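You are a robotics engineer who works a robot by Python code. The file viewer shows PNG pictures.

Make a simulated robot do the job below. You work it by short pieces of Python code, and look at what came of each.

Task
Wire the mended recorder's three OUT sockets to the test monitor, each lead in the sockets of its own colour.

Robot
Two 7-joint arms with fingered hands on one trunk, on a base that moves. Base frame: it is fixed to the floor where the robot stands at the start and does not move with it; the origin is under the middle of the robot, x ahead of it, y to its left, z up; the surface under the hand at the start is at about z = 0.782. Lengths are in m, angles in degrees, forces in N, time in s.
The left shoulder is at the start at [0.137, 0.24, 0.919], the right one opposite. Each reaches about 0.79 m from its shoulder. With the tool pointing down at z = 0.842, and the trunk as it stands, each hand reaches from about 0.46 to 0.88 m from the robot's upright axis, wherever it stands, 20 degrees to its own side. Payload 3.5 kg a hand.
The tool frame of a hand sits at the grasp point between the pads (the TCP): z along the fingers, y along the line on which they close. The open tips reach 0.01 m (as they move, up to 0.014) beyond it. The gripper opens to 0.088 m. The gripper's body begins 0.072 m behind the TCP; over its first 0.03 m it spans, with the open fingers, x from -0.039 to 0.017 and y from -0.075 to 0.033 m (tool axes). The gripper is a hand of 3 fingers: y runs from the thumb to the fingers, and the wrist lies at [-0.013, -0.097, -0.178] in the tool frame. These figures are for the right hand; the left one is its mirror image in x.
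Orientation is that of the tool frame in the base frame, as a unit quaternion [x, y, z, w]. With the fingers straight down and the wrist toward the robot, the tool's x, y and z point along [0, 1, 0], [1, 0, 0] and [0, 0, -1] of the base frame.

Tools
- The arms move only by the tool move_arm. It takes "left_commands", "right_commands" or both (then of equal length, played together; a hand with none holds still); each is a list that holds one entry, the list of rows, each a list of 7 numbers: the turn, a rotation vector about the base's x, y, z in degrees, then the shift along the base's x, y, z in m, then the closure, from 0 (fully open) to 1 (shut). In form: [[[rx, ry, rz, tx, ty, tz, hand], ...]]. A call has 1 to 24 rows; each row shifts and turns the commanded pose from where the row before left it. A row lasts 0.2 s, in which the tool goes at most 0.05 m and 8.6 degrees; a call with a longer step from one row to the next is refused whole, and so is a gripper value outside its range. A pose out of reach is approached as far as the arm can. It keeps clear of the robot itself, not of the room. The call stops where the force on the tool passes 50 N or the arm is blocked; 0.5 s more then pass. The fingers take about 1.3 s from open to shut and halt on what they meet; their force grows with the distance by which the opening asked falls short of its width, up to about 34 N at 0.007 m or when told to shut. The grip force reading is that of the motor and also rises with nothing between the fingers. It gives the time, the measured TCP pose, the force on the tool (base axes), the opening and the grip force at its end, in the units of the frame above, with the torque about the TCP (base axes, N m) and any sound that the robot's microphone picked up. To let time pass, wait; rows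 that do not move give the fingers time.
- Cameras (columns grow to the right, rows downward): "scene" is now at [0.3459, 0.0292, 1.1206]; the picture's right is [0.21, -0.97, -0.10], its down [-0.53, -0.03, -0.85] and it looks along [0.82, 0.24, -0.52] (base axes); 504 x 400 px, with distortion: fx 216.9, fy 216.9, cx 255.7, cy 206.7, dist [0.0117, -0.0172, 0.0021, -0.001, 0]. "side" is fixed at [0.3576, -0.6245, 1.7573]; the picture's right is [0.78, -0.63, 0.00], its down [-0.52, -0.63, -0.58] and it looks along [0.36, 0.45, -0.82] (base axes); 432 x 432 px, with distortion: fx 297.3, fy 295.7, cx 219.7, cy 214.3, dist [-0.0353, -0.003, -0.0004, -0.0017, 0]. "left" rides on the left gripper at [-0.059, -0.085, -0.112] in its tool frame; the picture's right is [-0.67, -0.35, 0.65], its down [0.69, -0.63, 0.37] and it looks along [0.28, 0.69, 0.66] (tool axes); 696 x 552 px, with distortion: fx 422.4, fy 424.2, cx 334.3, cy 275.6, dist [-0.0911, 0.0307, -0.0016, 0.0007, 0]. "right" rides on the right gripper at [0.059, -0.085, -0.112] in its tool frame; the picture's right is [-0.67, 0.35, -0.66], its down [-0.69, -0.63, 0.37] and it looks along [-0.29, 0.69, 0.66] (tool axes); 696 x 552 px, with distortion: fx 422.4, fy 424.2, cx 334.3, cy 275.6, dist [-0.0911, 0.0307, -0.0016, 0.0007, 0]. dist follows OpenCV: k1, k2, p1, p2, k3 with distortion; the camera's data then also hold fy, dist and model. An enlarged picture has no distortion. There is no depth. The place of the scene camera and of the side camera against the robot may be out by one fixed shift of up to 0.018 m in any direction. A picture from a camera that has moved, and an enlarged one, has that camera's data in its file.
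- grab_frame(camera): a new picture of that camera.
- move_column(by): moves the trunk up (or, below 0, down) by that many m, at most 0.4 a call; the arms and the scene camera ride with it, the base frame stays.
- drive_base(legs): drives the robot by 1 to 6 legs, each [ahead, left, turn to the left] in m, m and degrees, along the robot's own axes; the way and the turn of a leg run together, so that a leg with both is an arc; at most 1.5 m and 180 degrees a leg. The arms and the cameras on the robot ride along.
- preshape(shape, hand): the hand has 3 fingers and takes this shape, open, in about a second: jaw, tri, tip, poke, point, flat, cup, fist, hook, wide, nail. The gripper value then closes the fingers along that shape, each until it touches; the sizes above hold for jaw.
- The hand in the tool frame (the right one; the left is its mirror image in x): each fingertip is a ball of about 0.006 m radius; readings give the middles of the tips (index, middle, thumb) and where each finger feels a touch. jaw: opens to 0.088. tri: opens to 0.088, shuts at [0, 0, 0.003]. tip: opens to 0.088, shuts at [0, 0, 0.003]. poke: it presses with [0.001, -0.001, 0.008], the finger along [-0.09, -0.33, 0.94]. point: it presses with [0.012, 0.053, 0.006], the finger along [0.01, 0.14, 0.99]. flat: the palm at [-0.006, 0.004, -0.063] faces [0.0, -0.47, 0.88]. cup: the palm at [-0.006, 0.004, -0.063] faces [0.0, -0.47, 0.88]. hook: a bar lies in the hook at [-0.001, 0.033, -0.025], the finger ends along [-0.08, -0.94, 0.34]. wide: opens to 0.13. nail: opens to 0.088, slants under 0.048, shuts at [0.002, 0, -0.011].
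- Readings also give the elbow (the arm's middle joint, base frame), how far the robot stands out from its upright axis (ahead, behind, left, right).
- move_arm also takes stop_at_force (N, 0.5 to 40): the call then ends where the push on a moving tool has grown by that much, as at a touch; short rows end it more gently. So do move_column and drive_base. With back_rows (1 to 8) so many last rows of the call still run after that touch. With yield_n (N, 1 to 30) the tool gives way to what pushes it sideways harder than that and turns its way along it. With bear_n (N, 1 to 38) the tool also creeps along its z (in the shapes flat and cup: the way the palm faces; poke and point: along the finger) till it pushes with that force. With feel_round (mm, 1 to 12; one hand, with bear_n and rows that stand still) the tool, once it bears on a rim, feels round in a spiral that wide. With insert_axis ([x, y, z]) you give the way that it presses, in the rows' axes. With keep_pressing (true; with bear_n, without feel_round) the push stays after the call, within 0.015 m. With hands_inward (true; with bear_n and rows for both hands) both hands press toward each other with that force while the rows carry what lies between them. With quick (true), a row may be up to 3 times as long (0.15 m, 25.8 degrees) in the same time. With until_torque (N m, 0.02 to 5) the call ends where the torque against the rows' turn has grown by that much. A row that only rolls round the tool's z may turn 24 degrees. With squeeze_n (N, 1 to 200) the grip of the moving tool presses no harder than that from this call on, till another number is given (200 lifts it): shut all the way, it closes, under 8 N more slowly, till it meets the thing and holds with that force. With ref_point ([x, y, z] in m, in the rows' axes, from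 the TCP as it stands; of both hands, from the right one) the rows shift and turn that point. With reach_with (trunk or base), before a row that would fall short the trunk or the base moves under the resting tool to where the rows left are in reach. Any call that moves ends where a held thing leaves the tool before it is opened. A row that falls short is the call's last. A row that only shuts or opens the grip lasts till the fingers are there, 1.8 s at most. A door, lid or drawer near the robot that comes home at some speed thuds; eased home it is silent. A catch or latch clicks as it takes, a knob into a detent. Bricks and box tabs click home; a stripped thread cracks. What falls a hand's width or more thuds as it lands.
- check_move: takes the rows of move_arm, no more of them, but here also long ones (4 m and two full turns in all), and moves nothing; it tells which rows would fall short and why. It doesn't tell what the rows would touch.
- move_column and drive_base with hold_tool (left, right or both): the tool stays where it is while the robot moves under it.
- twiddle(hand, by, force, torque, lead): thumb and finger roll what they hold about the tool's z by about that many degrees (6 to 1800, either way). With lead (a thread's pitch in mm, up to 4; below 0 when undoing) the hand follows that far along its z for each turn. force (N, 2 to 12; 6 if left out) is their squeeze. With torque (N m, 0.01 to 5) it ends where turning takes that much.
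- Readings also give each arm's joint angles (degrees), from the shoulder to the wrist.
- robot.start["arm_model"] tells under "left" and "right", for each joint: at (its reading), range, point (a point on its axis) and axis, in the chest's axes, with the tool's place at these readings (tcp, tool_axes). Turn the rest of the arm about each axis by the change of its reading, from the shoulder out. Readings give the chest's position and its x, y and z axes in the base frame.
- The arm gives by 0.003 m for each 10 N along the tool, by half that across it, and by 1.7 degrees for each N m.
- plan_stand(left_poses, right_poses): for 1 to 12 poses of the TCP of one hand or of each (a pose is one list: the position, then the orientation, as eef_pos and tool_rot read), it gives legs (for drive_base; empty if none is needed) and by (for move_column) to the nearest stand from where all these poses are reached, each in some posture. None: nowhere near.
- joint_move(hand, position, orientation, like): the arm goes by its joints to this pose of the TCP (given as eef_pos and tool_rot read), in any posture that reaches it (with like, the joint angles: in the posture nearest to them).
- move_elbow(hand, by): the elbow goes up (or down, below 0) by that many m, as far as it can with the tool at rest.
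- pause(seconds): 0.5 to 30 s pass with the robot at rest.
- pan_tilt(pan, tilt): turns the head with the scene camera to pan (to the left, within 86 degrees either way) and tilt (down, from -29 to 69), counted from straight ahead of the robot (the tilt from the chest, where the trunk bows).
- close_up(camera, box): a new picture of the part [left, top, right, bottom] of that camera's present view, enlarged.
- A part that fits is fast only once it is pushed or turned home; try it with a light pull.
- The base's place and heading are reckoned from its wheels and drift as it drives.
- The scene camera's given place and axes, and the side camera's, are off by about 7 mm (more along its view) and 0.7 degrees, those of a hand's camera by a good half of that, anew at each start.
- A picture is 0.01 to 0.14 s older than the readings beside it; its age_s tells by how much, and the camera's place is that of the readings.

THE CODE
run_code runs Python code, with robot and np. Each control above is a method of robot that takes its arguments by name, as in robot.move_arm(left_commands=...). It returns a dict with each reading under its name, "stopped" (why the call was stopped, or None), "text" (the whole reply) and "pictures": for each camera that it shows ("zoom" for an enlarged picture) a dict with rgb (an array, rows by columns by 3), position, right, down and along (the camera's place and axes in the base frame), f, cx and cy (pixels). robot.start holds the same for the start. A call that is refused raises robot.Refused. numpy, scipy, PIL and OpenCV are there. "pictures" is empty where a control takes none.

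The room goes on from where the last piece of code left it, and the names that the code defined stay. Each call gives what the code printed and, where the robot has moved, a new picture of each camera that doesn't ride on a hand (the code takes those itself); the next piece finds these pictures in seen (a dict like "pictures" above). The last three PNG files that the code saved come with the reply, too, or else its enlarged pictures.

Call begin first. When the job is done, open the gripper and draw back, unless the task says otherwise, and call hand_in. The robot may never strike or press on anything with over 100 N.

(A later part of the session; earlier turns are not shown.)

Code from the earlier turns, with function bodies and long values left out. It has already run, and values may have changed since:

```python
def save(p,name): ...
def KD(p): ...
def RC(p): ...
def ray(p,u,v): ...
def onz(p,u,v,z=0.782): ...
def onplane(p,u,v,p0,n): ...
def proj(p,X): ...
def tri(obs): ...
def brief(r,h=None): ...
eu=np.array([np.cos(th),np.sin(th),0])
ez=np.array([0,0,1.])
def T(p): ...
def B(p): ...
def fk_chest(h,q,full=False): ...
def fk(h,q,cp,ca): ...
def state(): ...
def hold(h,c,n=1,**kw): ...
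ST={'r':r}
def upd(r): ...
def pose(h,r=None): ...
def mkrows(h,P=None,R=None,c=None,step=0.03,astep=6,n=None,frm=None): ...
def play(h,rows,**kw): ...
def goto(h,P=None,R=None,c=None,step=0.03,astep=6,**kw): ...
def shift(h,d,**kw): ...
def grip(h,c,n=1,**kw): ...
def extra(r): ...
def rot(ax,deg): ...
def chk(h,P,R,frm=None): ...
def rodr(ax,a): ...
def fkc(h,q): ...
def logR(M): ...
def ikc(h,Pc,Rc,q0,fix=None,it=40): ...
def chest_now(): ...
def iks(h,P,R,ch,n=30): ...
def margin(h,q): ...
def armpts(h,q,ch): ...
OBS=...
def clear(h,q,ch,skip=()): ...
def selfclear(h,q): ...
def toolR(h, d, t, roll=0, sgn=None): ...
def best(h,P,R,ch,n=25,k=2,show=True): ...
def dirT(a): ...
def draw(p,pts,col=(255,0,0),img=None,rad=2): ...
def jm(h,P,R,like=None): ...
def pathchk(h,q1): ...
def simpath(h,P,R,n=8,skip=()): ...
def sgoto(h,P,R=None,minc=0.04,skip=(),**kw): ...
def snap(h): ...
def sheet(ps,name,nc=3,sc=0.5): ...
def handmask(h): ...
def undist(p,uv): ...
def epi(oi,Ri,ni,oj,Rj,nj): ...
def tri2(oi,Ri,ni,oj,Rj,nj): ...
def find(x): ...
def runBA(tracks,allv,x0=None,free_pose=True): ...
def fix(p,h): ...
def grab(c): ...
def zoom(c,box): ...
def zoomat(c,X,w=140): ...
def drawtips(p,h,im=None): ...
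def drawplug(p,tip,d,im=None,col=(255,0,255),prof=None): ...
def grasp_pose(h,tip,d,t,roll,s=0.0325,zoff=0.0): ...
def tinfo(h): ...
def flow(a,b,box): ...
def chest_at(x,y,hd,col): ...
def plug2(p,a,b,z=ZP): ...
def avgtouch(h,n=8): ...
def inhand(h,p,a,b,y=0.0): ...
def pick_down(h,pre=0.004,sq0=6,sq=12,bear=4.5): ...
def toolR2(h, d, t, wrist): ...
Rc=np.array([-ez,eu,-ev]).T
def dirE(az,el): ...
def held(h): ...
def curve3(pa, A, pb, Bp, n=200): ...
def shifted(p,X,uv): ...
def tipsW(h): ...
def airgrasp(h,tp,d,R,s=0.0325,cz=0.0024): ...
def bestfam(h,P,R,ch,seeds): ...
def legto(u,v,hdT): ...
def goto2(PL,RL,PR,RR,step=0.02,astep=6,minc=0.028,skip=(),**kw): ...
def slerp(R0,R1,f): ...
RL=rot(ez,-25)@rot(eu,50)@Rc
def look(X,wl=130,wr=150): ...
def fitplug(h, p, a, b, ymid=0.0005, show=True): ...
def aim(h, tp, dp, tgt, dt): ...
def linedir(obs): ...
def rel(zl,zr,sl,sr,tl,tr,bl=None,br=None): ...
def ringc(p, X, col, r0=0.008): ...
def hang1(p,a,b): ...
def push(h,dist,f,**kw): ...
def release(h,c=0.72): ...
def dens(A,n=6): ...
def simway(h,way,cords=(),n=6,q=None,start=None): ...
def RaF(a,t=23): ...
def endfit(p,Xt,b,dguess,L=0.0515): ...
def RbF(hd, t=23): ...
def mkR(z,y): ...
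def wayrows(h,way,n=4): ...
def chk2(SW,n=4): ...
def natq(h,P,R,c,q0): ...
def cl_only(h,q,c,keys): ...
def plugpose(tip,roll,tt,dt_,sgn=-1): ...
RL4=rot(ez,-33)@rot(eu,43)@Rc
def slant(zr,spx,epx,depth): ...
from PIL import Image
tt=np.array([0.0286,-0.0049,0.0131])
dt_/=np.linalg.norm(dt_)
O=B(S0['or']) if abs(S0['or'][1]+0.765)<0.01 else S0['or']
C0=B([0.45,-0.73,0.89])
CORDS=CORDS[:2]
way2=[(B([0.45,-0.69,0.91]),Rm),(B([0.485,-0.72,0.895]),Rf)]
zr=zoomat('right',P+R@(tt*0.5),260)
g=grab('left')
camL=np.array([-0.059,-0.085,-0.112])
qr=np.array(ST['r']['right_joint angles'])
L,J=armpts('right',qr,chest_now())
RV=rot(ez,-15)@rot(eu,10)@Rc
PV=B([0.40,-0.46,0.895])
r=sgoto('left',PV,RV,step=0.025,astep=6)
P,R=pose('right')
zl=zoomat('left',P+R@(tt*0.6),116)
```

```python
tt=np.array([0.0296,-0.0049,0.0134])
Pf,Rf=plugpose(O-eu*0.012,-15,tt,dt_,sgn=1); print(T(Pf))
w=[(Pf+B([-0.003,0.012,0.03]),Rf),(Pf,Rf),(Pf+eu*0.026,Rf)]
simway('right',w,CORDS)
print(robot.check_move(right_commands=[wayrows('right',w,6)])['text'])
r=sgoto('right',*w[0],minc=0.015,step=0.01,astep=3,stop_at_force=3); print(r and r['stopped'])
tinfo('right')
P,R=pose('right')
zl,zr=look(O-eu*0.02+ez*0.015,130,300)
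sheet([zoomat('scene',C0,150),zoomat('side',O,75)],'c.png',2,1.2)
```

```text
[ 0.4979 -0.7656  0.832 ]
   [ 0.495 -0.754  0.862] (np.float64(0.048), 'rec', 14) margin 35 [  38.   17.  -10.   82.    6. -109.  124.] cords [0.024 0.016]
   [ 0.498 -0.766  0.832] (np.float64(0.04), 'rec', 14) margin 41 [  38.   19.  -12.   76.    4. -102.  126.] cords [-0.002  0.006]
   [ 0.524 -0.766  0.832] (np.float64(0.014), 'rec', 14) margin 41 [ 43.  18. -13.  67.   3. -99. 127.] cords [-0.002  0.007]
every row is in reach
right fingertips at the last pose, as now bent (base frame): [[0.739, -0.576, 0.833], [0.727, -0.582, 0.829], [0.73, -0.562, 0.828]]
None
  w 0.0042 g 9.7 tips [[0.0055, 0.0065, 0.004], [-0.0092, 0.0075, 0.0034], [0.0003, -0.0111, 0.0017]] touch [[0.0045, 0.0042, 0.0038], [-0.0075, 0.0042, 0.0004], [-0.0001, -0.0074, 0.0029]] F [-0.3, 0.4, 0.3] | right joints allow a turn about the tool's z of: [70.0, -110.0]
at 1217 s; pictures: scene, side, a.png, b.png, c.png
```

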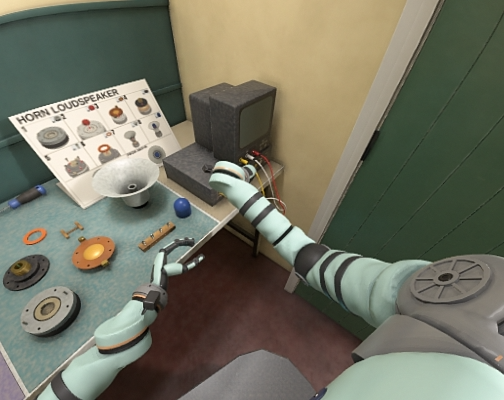

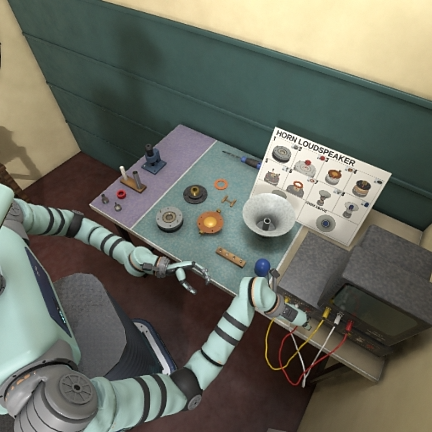

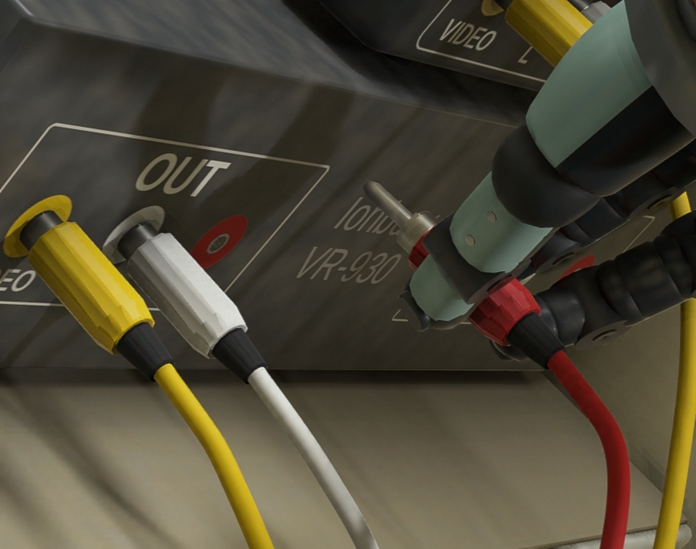

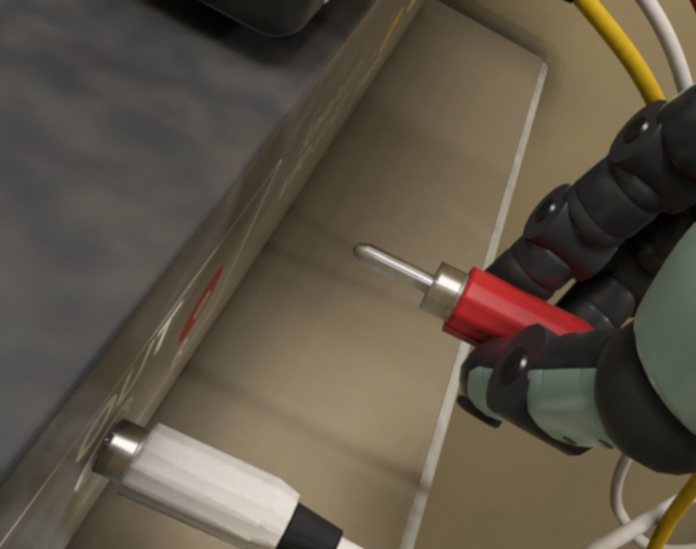

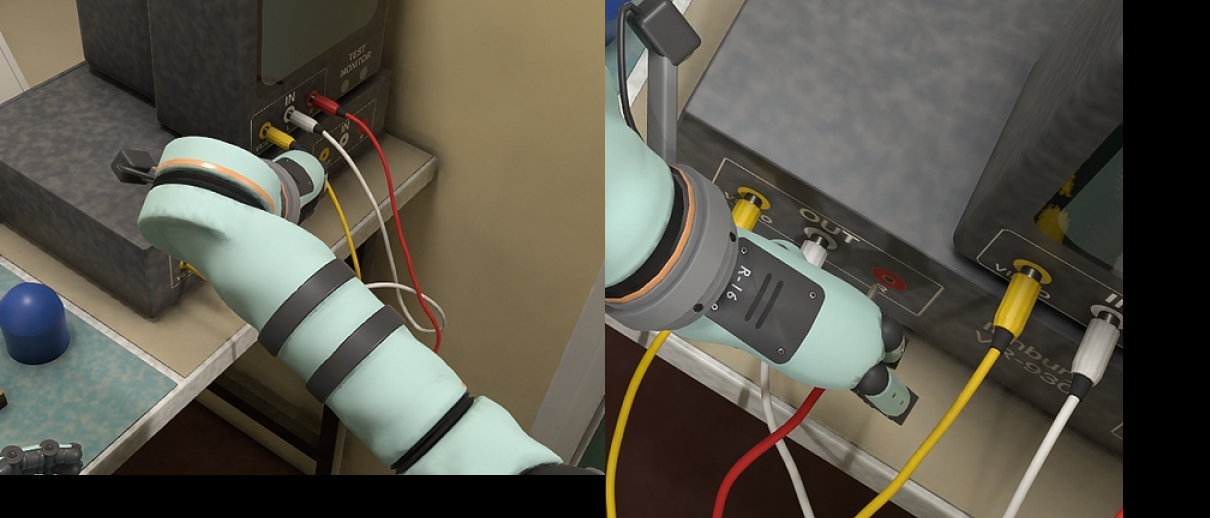

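```python
Xs,Xt,_=rel(zl,zr,(219,242),(202,304),(367,184),(355,249))
d=endfit(zl,Xt,(557,362),eu); print(T(d))
P,R=pose('right'); print('tip in tool',np.round(R.T@(Xt-P)*1000,1), np.round(R.T@d,3), np.round(dt_,3))
dl=linedir([(zl,(367,184),(557,362)),(zr,(355,249),(460,297))]); print(T(dl*np.sign(dl@eu)))
print(T(P+R@tt), T(O))
```

```text
socket [ 0.5433 -0.7515  0.8315] [0.0004, 0.0004] tip [ 0.5243 -0.7459  0.864 ] [0.001, 0.001] tip->socket mm [ 19.03  -5.68 -32.58]
[ 0.9949  0.0987 -0.021 ]
tip in tool [ 29.2 -10.8   5.4] [ 0.937 -0.193  0.291] [ 0.95  -0.093  0.298]
[ 0.998   0.0598 -0.0195]
[ 0.5265 -0.7537  0.8584] [ 0.5424 -0.7648  0.8277]
at 1217 s; pictures: none, as the robot has not moved
```

```python
r=shift('right',B([0.003,-0.008,-0.029]),step=0.005,stop_at_force=3); print(r['stopped'])
tinfo('right')
def look3(X):
    zl=zoomat('left',X,116); zr=zoomat('right',X,200); zs=zoomat('side',X,36)
    save(zl,'a.png'); save(zr,'b.png'); save(zs,'c.png'); return zl,zr,zs
zl,zr,zs=look3(O-eu*0.02)
print(zs['rgb'].shape)
```

```text
None
  w 0.0043 g 9.6 tips [[0.0058, 0.0069, 0.004], [-0.0092, 0.0075, 0.0034], [-0.0016, -0.0117, 0.0025]] touch [[0.004, 0.0022, 0.0042], [-0.0081, 0.0057, 0.0011], [-0.0002, -0.0072, 0.0012]] F [0.6, 0.1, -0.1] | right joints allow a turn about the tool's z of: [60.0, -110.0]
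(432, 432, 3)
at 1220 s; pictures: scene, side, a.png, b.png, c.png
```

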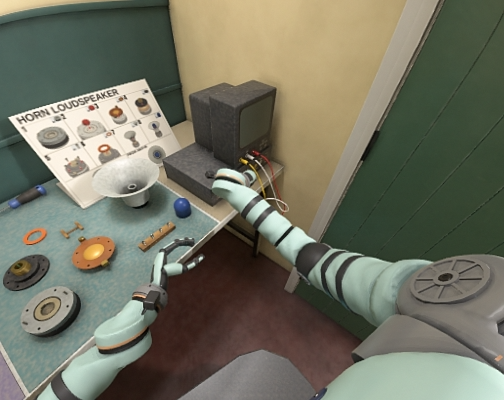

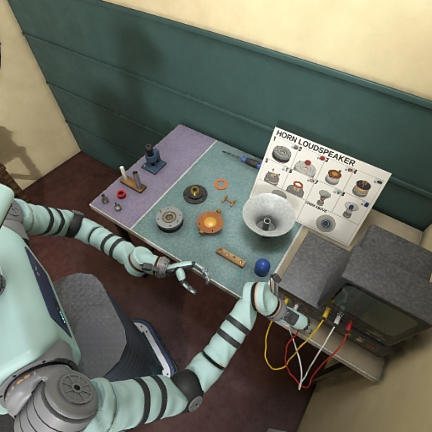

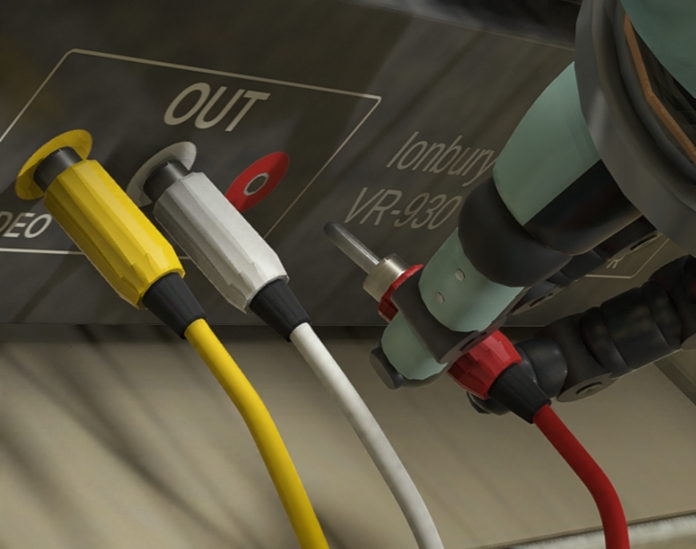

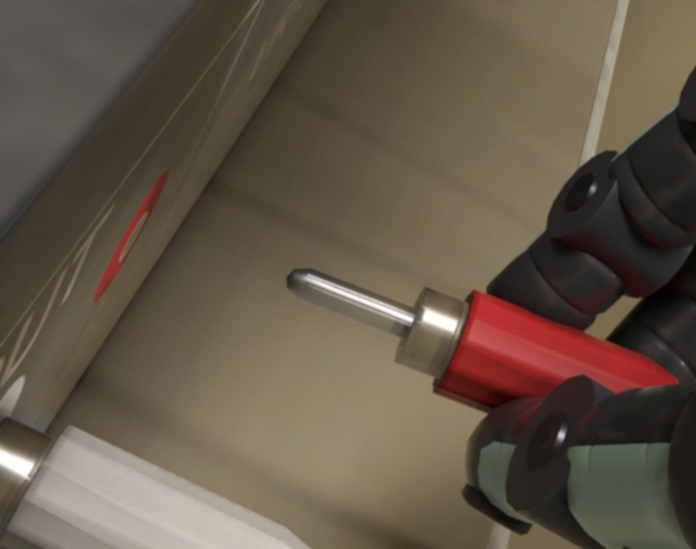

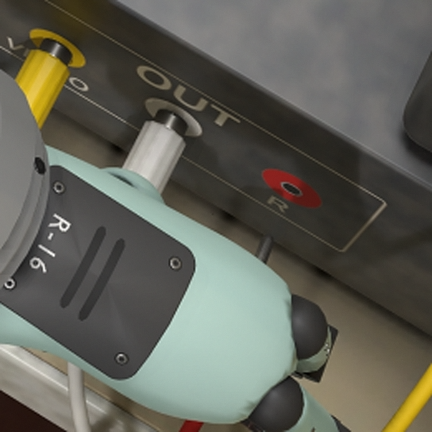

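```python
def rel3(zl,zr,zs,S,Tp,endl=None,axr=None):
    ps=[]
    for p,s in zip((zl,zr,zs),S):
        q=dict(p); dd=np.array(s,float)-np.atleast_2d(proj(p,O))[0]; q['cx']=p['cx']+dd[0]; q['cy']=p['cy']+dd[1]; ps.append(q)
    Xt,e=tri([(q,*t) for q,t in zip(ps,Tp) if t is not None]); print('tip->socket',np.round(T(O-Xt)*1000,2),e)
    d=None
    if endl is not None:
        d=endfit(ps[0],Xt,endl,eu); print(' endfit',T(d))
    if axr is not None:
        d2=linedir([(ps[0],Tp[0],endl),(ps[1],Tp[1],axr)]); d2*=np.sign(d2@eu); print(' linedir',T(d2)); d=d2
    return Xt,d,ps
Xt,d,ps=rel3(zl,zr,zs,[(257,183),(133,237),(291,188)],[(326,226),(288,278),(269,237)],(540,413),(453,343))
P,R=pose('right'); print('tip in tool',np.round(R.T@(Xt-P)*1000,1), np.round(R.T@d,3))
for q,n in zip(ps,'abc'):
    im=drawplug(q,Xt,d); im=drawplug(q,O+eu*0.014,eu,im,col=(0,255,0)); Image.fromarray(im).save(n+'.png')
```

```text
tip->socket [16.83  0.17 -4.47] [0.0004, 0.0004, 0.0003]
 endfit [ 0.9891  0.1369 -0.0548]
 linedir [ 0.9933  0.0891 -0.0737]
tip in tool [26.6 -2.1  9.7] [ 0.919 -0.197  0.341]
at 1220 s; pictures: a.png, b.png, c.png
```

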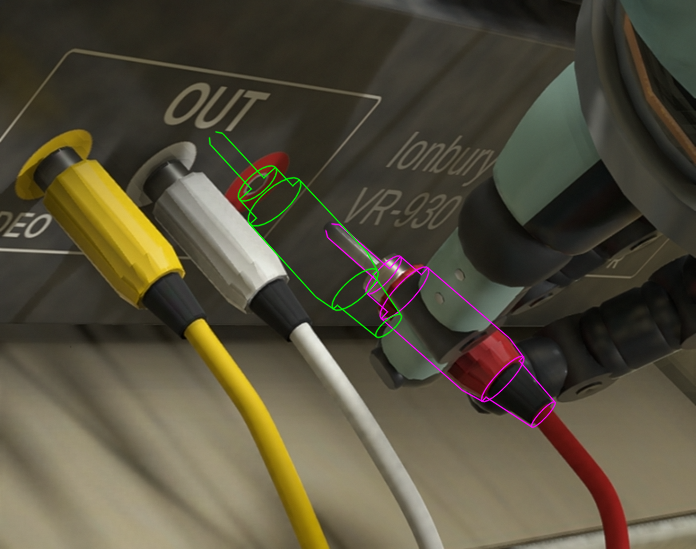

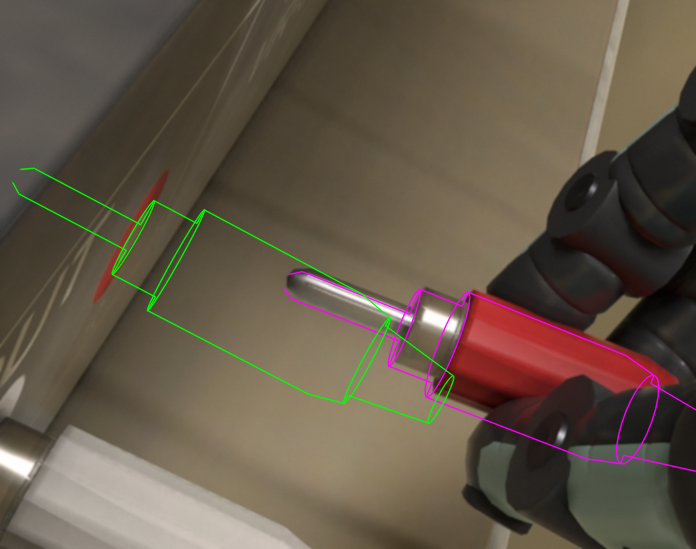

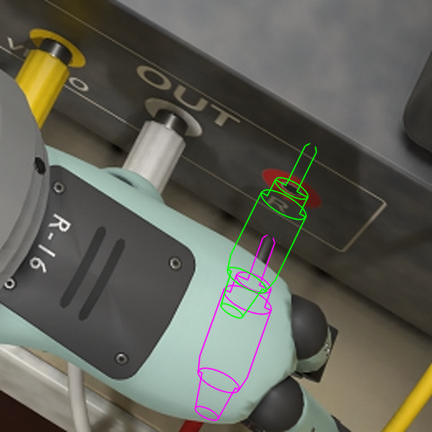

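```python
P,R=pose('right')
tipw=P+R@np.array([0.0287,-0.007,0.0135]); rl=O-Xt
O=tipw+rl; print('O',T(O))
Xt,d,ps=rel3(zl,zr,zs,[(257,183),(133,237),(291,188)],[(326,226),(288,278),(269,237)],(540,413),(453,343))
print('tip in tool',np.round(R.T@(Xt-P)*1000,1), np.round(R.T@d,3))
Pn,Rn=aim('right',Xt,d,O-eu*0.005,eu)
print(T(Pn-P)); simway('right',[(Pn,Rn),(Pn+eu*0.019,Rn)],CORDS)
r=sgoto('right',Pn,Rn,minc=0.01,step=0.004,astep=2,stop_at_force=3); print(r and r['stopped'])
tinfo('right')
zl,zr,zs=look3(O-eu*0.02)
```

```text
O [ 0.5461 -0.7612  0.8236]
tip->socket [16.83  0.25 -4.44] [0.0003, 0.0003, 0.0004]
 endfit [ 0.9815  0.1858 -0.0453]
 linedir [ 0.9941  0.0663 -0.0857]
tip in tool [28.7 -6.9 13.6] [ 0.917 -0.178  0.358]
[ 0.0114  0.0024 -0.0072]
   [ 0.509 -0.762  0.826] (np.float64(0.029), 'rec', 14) margin 39 [ 39.  16. -11.  72.  -1. -99. 132.] cords [-0.004  0.008]
   [ 0.528 -0.762  0.826] (np.float64(0.01), 'rec', 14) margin 39 [ 43.  16. -12.  66.  -1. -97. 133.] cords [0.005 0.014]
None
  w 0.0043 g 9.7 tips [[0.0058, 0.0069, 0.004], [-0.0099, 0.0076, 0.0026], [0.0001, -0.0105, 0.0023]] touch [[0.0064, 0.0044, 0.004], [-0.0078, 0.0049, -0.0003], [0.0001, -0.0054, 0.003]] F [-0.2, -0.4, 0.0] | right joints allow a turn about the tool's z of: [60.0, -360.0]
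at 1221 s; pictures: scene, side, a.png, b.png, c.png
```

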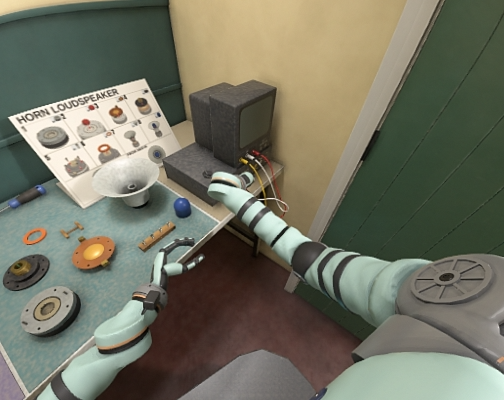

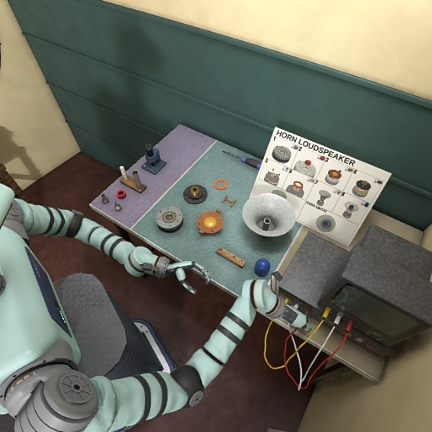

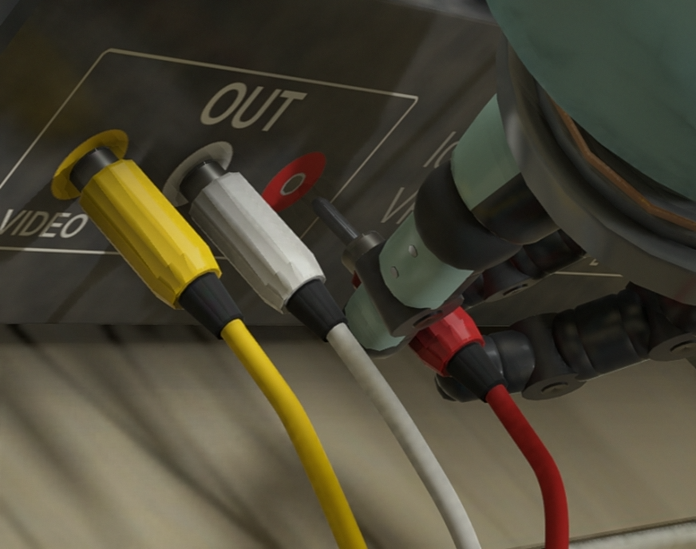

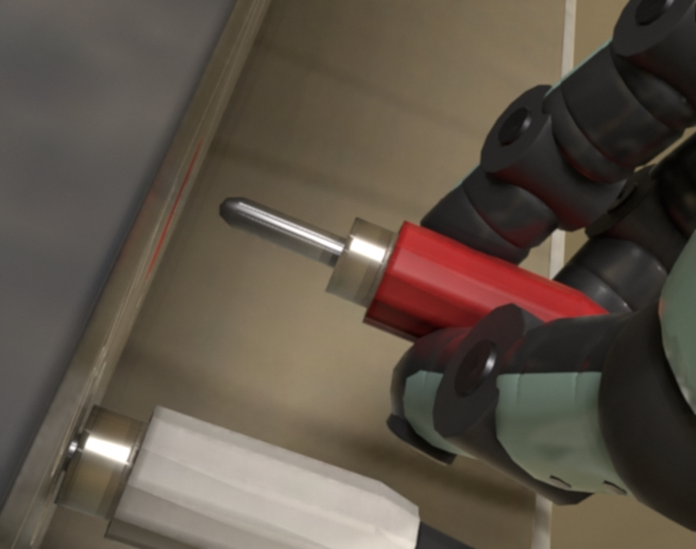

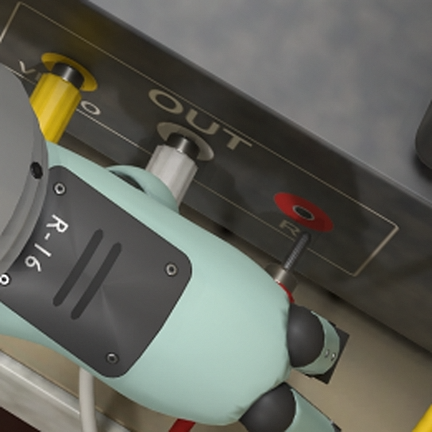

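```python
Xt,d,ps=rel3(zl,zr,zs,[(293,184),(174,211),(303,213)],[(315,198),(221,207),(306,233)],(493,392),(385,273))
for q,n in zip(ps,'abc'):
    im=drawplug(q,Xt,d); im=drawplug(q,O+eu*0.014,eu,im,col=(0,255,0)); Image.fromarray(im).save(n+'.png')
```

```text
tip->socket [ 4.43  2.82 -0.37] [0.0003, 0.0001, 0.0003]
 endfit [ 0.9998 -0.0174 -0.0083]
 linedir [ 0.9989 -0.044  -0.0184]
at 1221 s; pictures: a.png, b.png, c.png
```

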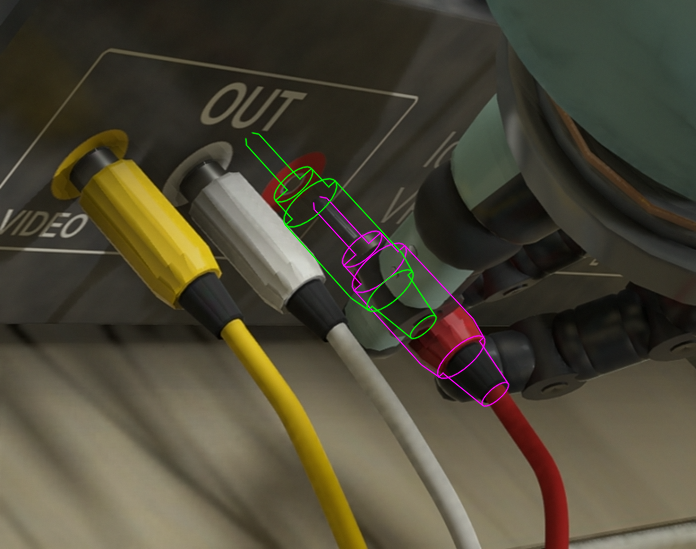

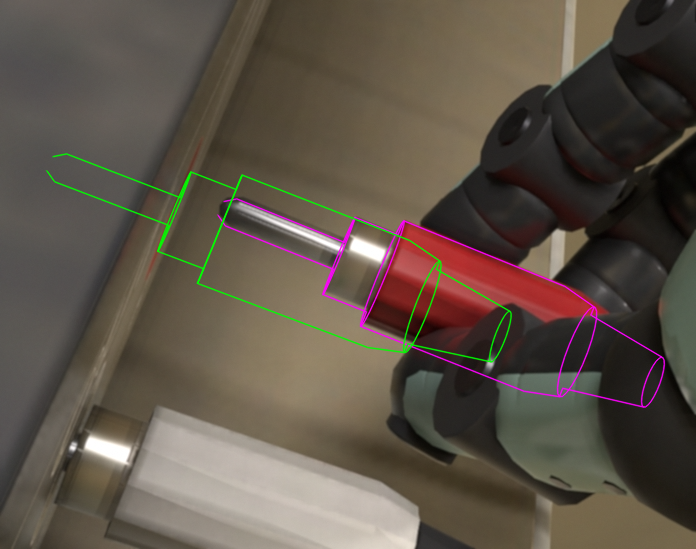

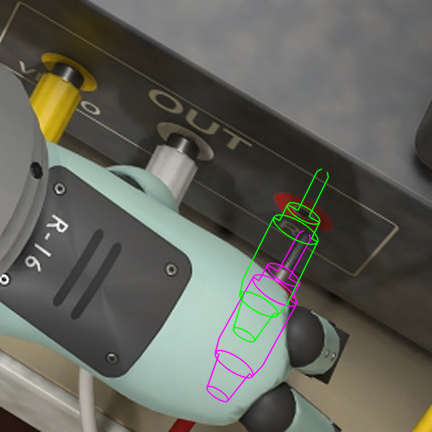

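```python
d=B([0.999,-0.03,-0.012]); d/=np.linalg.norm(d)
Pn,Rn=aim('right',Xt,d,O-eu*0.003,eu)
r=sgoto('right',Pn,Rn,minc=0.01,step=0.002,astep=1,stop_at_force=3); print(r and r['stopped'])
tinfo('right')
zl,zr,zs=look3(O-eu*0.02)
```

```text
None
  w 0.0043 g 10.1 tips [[0.0058, 0.0069, 0.004], [-0.0096, 0.0081, 0.0017], [0.0001, -0.0105, 0.0023]] touch [[0.0063, 0.0037, 0.0036], [-0.0078, 0.005, -0.0006], [0.0007, -0.0057, 0.0027]] F [0.4, -0.2, -1.2] | right joints allow a turn about the tool's z of: [60.0, -360.0]
at 1222 s; pictures: scene, side, a.png, b.png, c.png
```

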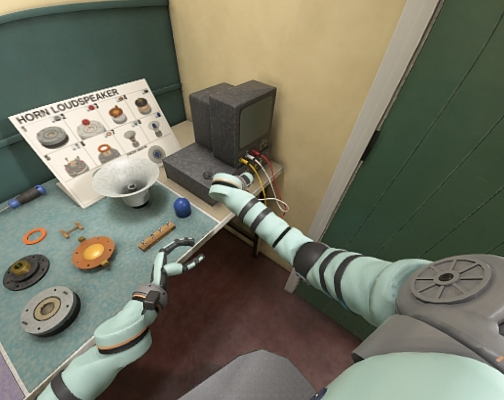

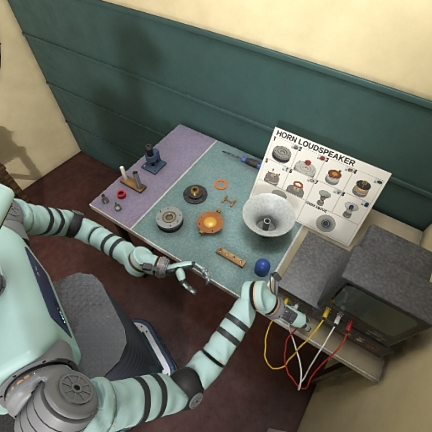

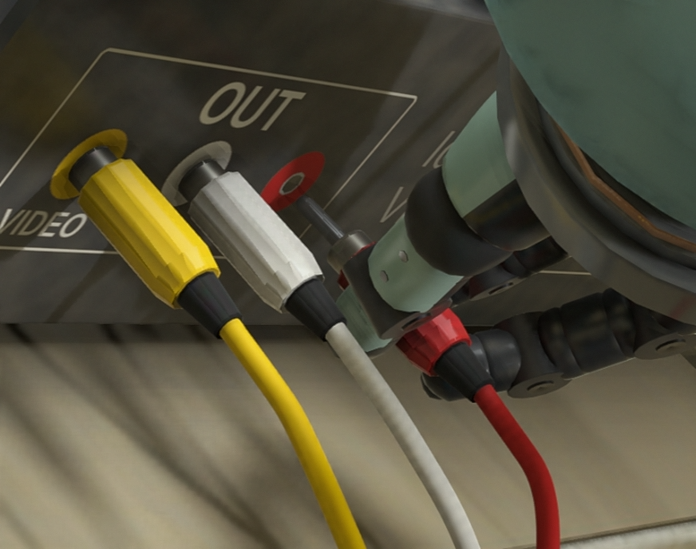

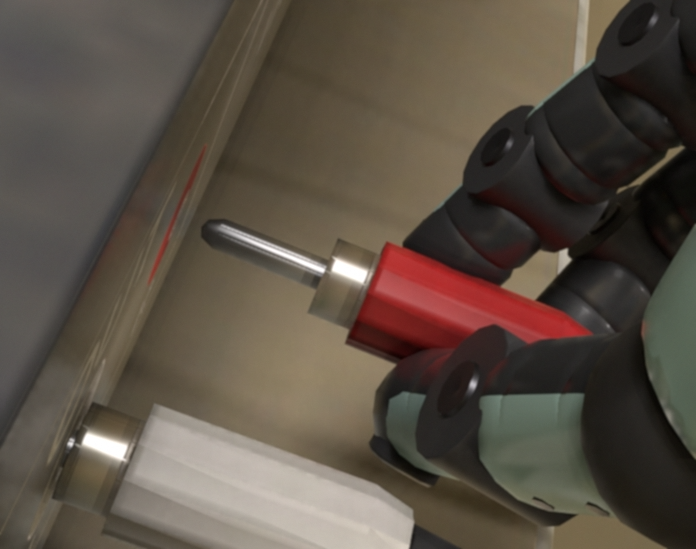

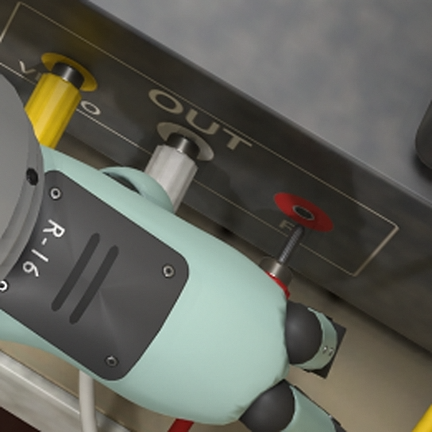

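```python
Xt,d,ps=rel3(zl,zr,zs,[(292,184),(177,216),(303,213)],[(300,198),(202,229),(300,228)],(481,392),(368,295))
e=T(O-Xt); 
if np.hypot(e[1],e[2])<0.0025:
    shift('right',B([0,e[1],e[2]]))
    upd(robot.pause(seconds=0.5))
    push('right',0.018,3.5); tinfo('right')
zl,zr,zs=look3(O-eu*0.02)
```

```text
tip->socket [3.11 0.98 1.23] [0.0004, 0.0001, 0.0005]
 endfit [ 0.9999  0.0083 -0.0128]
 linedir [ 0.9997 -0.0136 -0.0178]
STOPPED stopped in row 11 (right hand): the force on the tool changed by as much as was asked; the commanded pose now lies on the row's line, as far along as the tool got
  moved [ 6.6 -0.7  0.9] F [-0.4  0.  -0.2] g 10.0  []
  w 0.004 g 10.0 tips [[0.0061, 0.0083, 0.0044], [-0.0093, 0.0076, 0.0031], [-0.0001, -0.0101, 0.0021]] touch [[0.0045, 0.0039, 0.0045], [-0.0084, 0.0044, 0.0006], [0.0013, -0.0059, 0.0019]] F [-0.35, -0.06, -0.23] |
at 1226 s; pictures: scene, side, a.png, b.png, c.png
```

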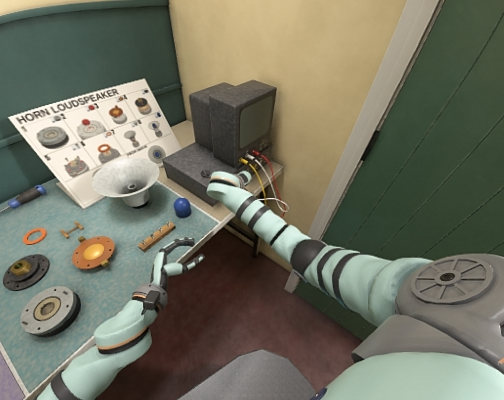

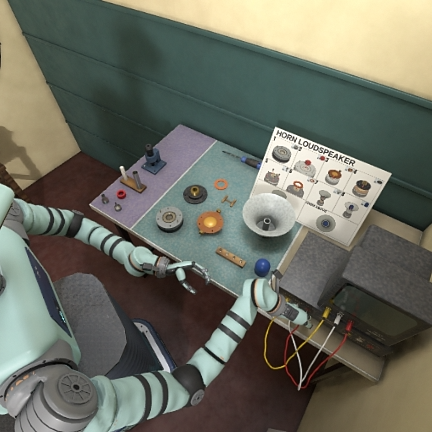

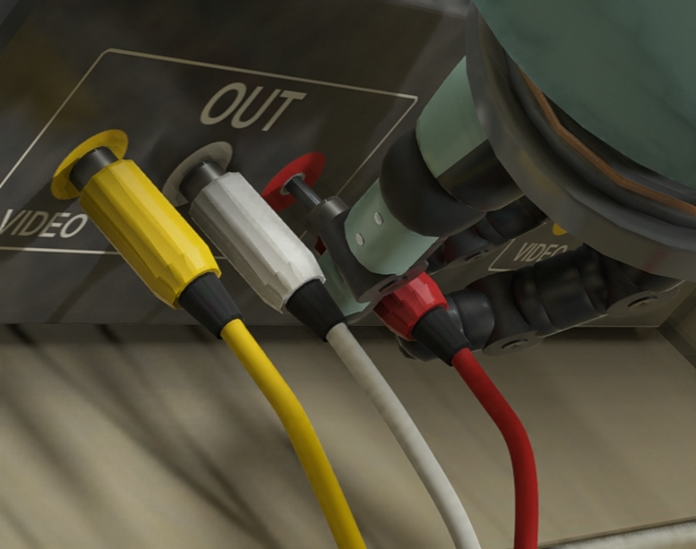

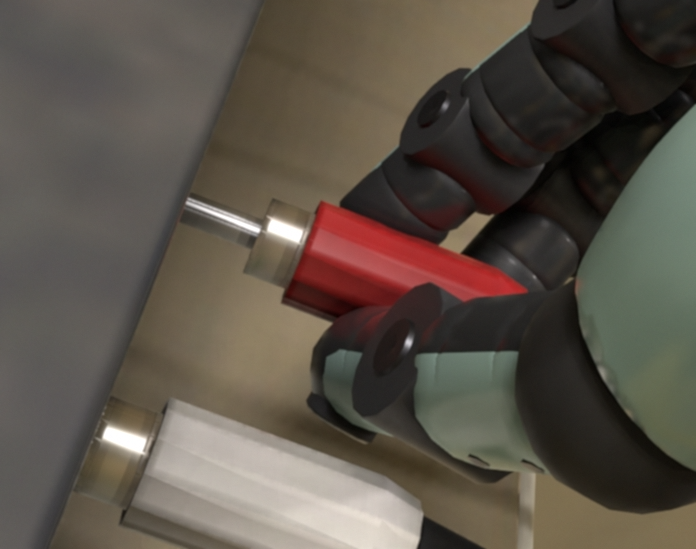

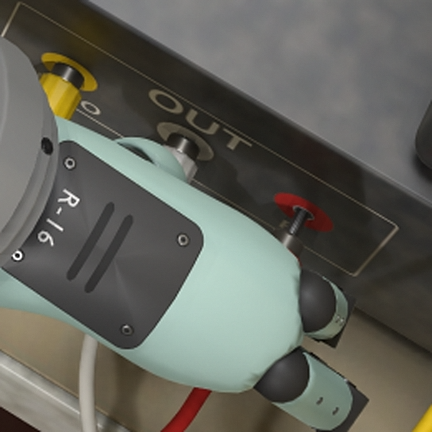

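```python
grip('right',1.0,n=2,squeeze_n=14); tinfo('right')
s=push('right',0.012,7); tinfo('right')
zl,zr,zs=look3(O-eu*0.02)
```

```text
w 0.0048 g 13.7 tips [[0.0042, 0.0069, 0.0038], [-0.0103, 0.0077, 0.0032], [-0.0001, -0.0101, 0.0021]] touch [[0.0038, 0.0036, 0.004], [-0.0079, 0.0043, -0.0001], [0.0003, -0.0054, 0.0019]] F [0.31, 0.31, 0.06] | right joints allow a turn about the tool's z of: [60.0, -220.0]
STOPPED stopped in row 9 (right hand): the force on the tool changed by as much as was asked; the commanded pose now lies on the row's line, as far along as the tool got
  moved [ 3.2 -1.5 -1.1] F [-3.7 -2.6 -0.6] g 13.6  []
  w 0.004 g 13.9 tips [[0.0088, 0.0072, 0.0038], [-0.009, 0.007, 0.0028], [0.0004, -0.0102, 0.0023]] touch [[0.0086, 0.0039, 0.0042], [-0.0081, 0.0051, 0.0013], [0.0009, -0.0055, 0.0023]] F [-2.72, -3.57, -0.63] |
at 1230 s; pictures: scene, side, a.png, b.png, c.png
```

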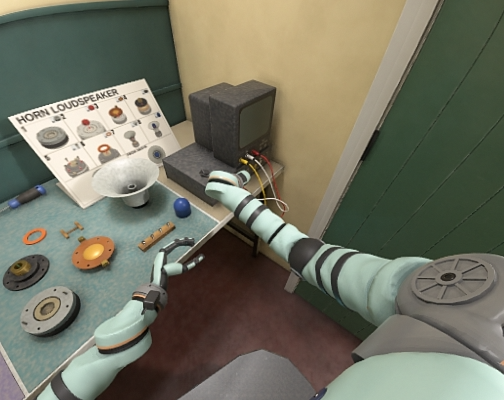

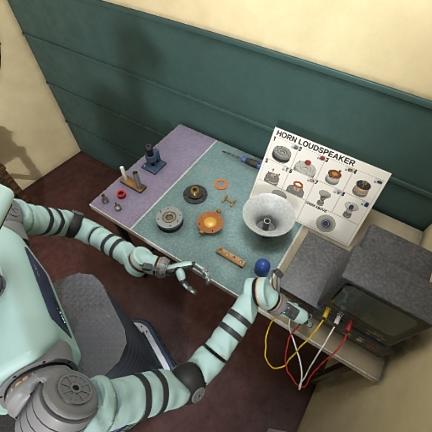

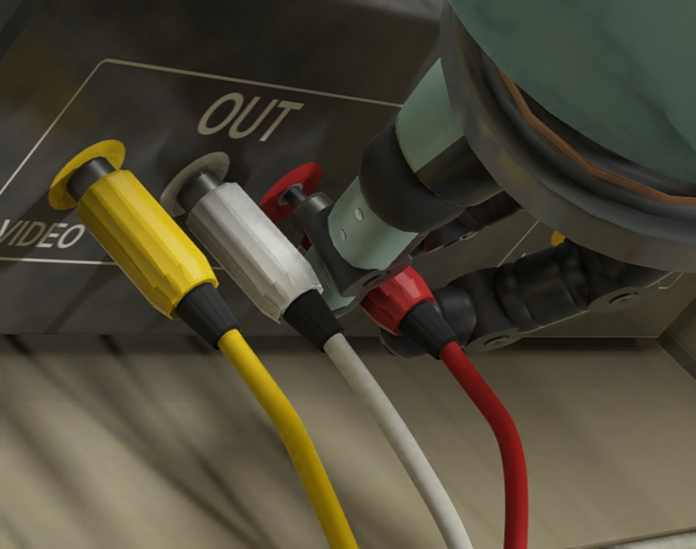

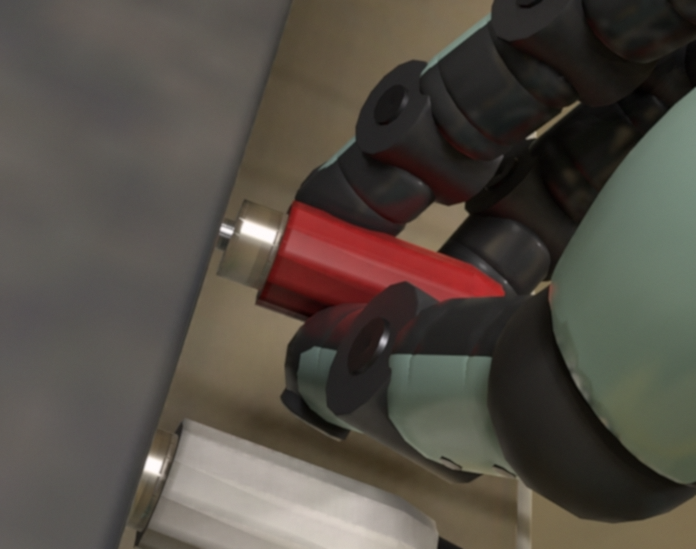

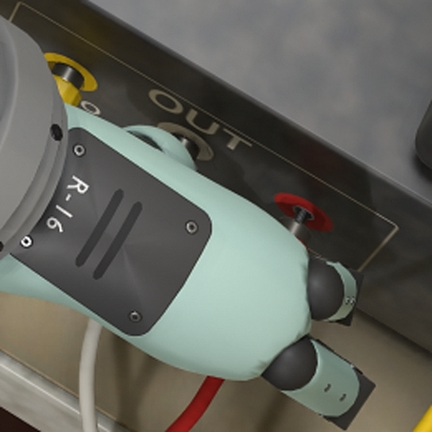

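```python
shift('right',B([-0.0005,-0.0008,0])); upd(robot.pause(seconds=0.5)); print(np.round(T(ST['r']['right_mean force']),1))
grip('right',1.0,n=2,squeeze_n=19); tinfo('right')
print(np.round(ST['r']['right_joint angles']), ST['r']['right_moment'])
zl,zr,zs=look3(O-eu*0.02)
```

```text
[-4.2 -1.8 -1.1]
  w 0.0031 g 18.8 tips [[0.0047, 0.0074, 0.0041], [-0.0091, 0.0079, 0.0033], [-0.0003, -0.0096, 0.0027]] touch [[0.004, 0.0042, 0.0037], [-0.0083, 0.0043, 0.0008], [0.0003, -0.0052, 0.0013]] F [-2.39, -1.56, -0.66] | right joints allow a turn about the tool's z of: [60.0, -210.0]
[ 40.  17. -12.  71.  -0. -98. 132.] [-0.01, -0.01, 0.06]
at 1232 s; pictures: scene, side, a.png, b.png, c.png
```

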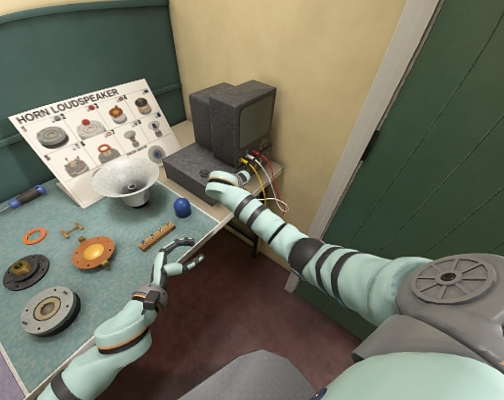

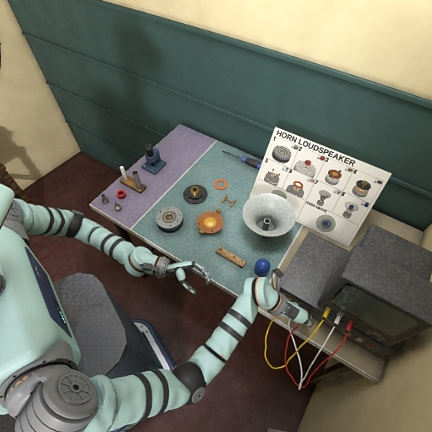

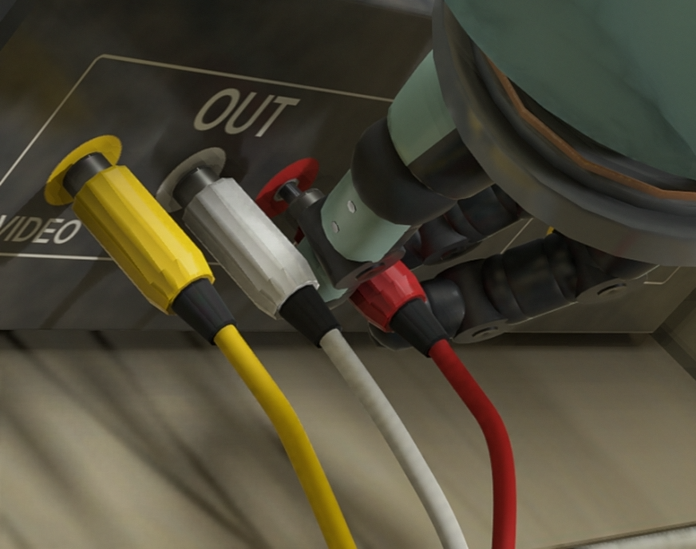

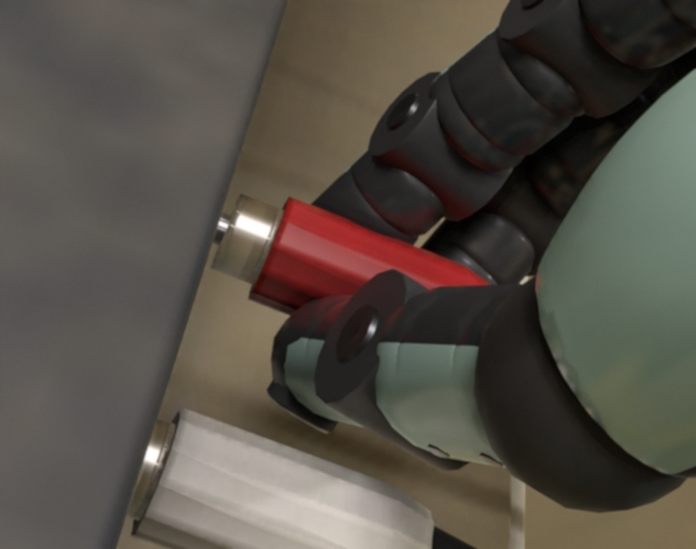

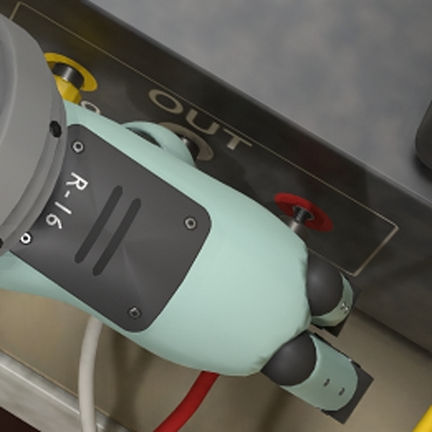

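```python
s=push('right',0.011,14); tinfo('right')
zl,zr,zs=look3(O-eu*0.02)
```

```text
moved [ 6.  -2.1 -0.3] F [-10.9   0.2  -0.3] g 19.2 SNAP ['heard: snap']
  w 0.0031 g 18.4 tips [[0.0047, 0.0074, 0.0041], [-0.009, 0.0082, 0.0031], [-0.0014, -0.0089, 0.002]] touch [[0.0044, 0.0041, 0.0047], [-0.0077, 0.0048, 0.0011], [-0.0005, -0.0066, 0.0017]] F [-10.46, -3.1, -0.31] |
at 1235 s; pictures: scene, side, a.png, b.png, c.png
```

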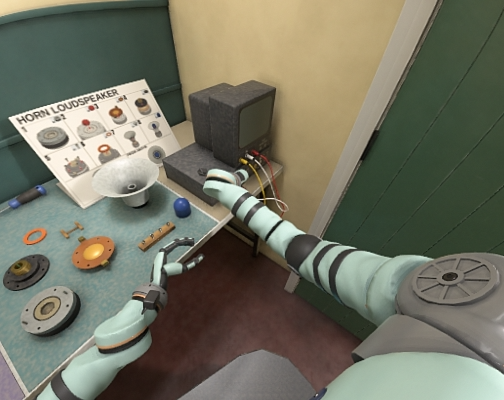

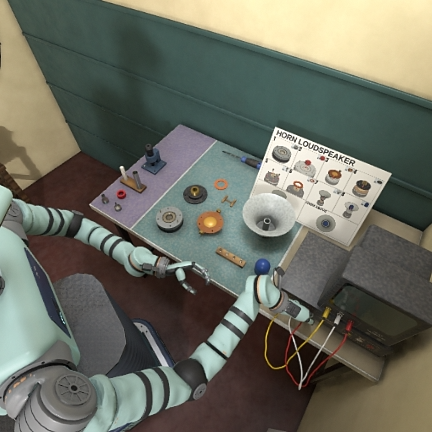

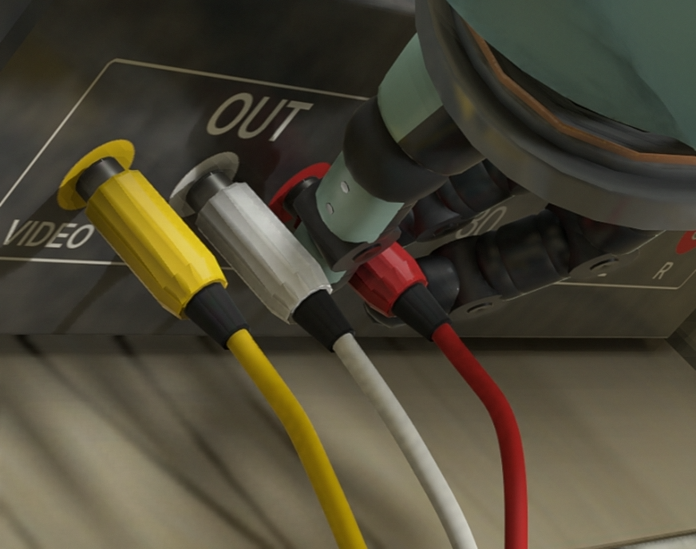

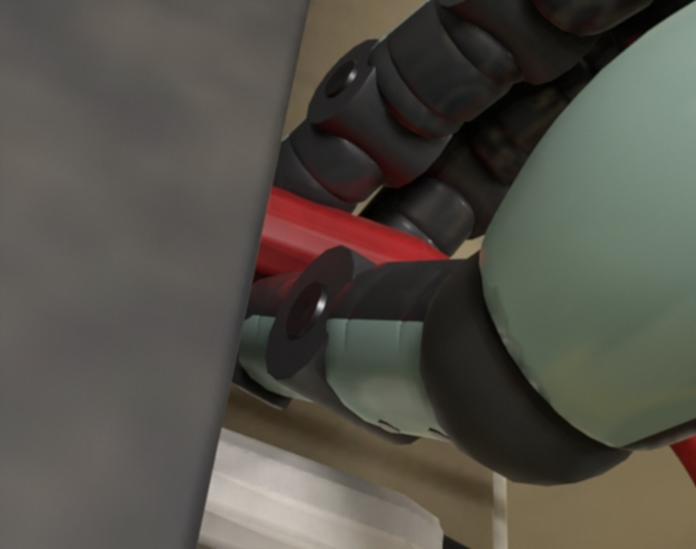

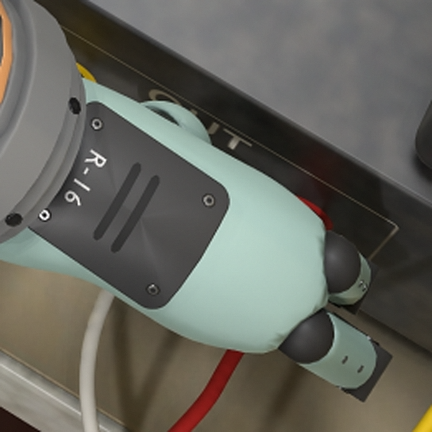

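```python
shift('right',-eu*0.0045,step=0.0015); upd(robot.pause(seconds=0.5)); print(np.round(T(ST['r']['right_mean force']),1))
grip('right',0.8,n=2,squeeze_n=200); tinfo('right')
upd(robot.pause(seconds=0.5)); print(np.round(T(ST['r']['right_mean force']),1))
P,R=pose('right'); print(T(-R[:,2]))
zl,zr,zs=look3(O-eu*0.02)
```

```text
[-4.8 -0.4 -1. ]
  w 0.0187 g 0.1 tips [[0.0057, 0.0147, 0.0034], [-0.0088, 0.015, 0.0029], [0.0011, -0.0162, 0.0024]] touch [None, None, [-0.0011, -0.0313, -0.0114]] F [0.08, -1.52, 0.51] | right joints allow a turn about the tool's z of: [50.0, -200.0]
[ 0.3 -3.   1.8]
[-0.3697  0.2854  0.8842]
at 1239 s; pictures: scene, side, a.png, b.png, c.png
```

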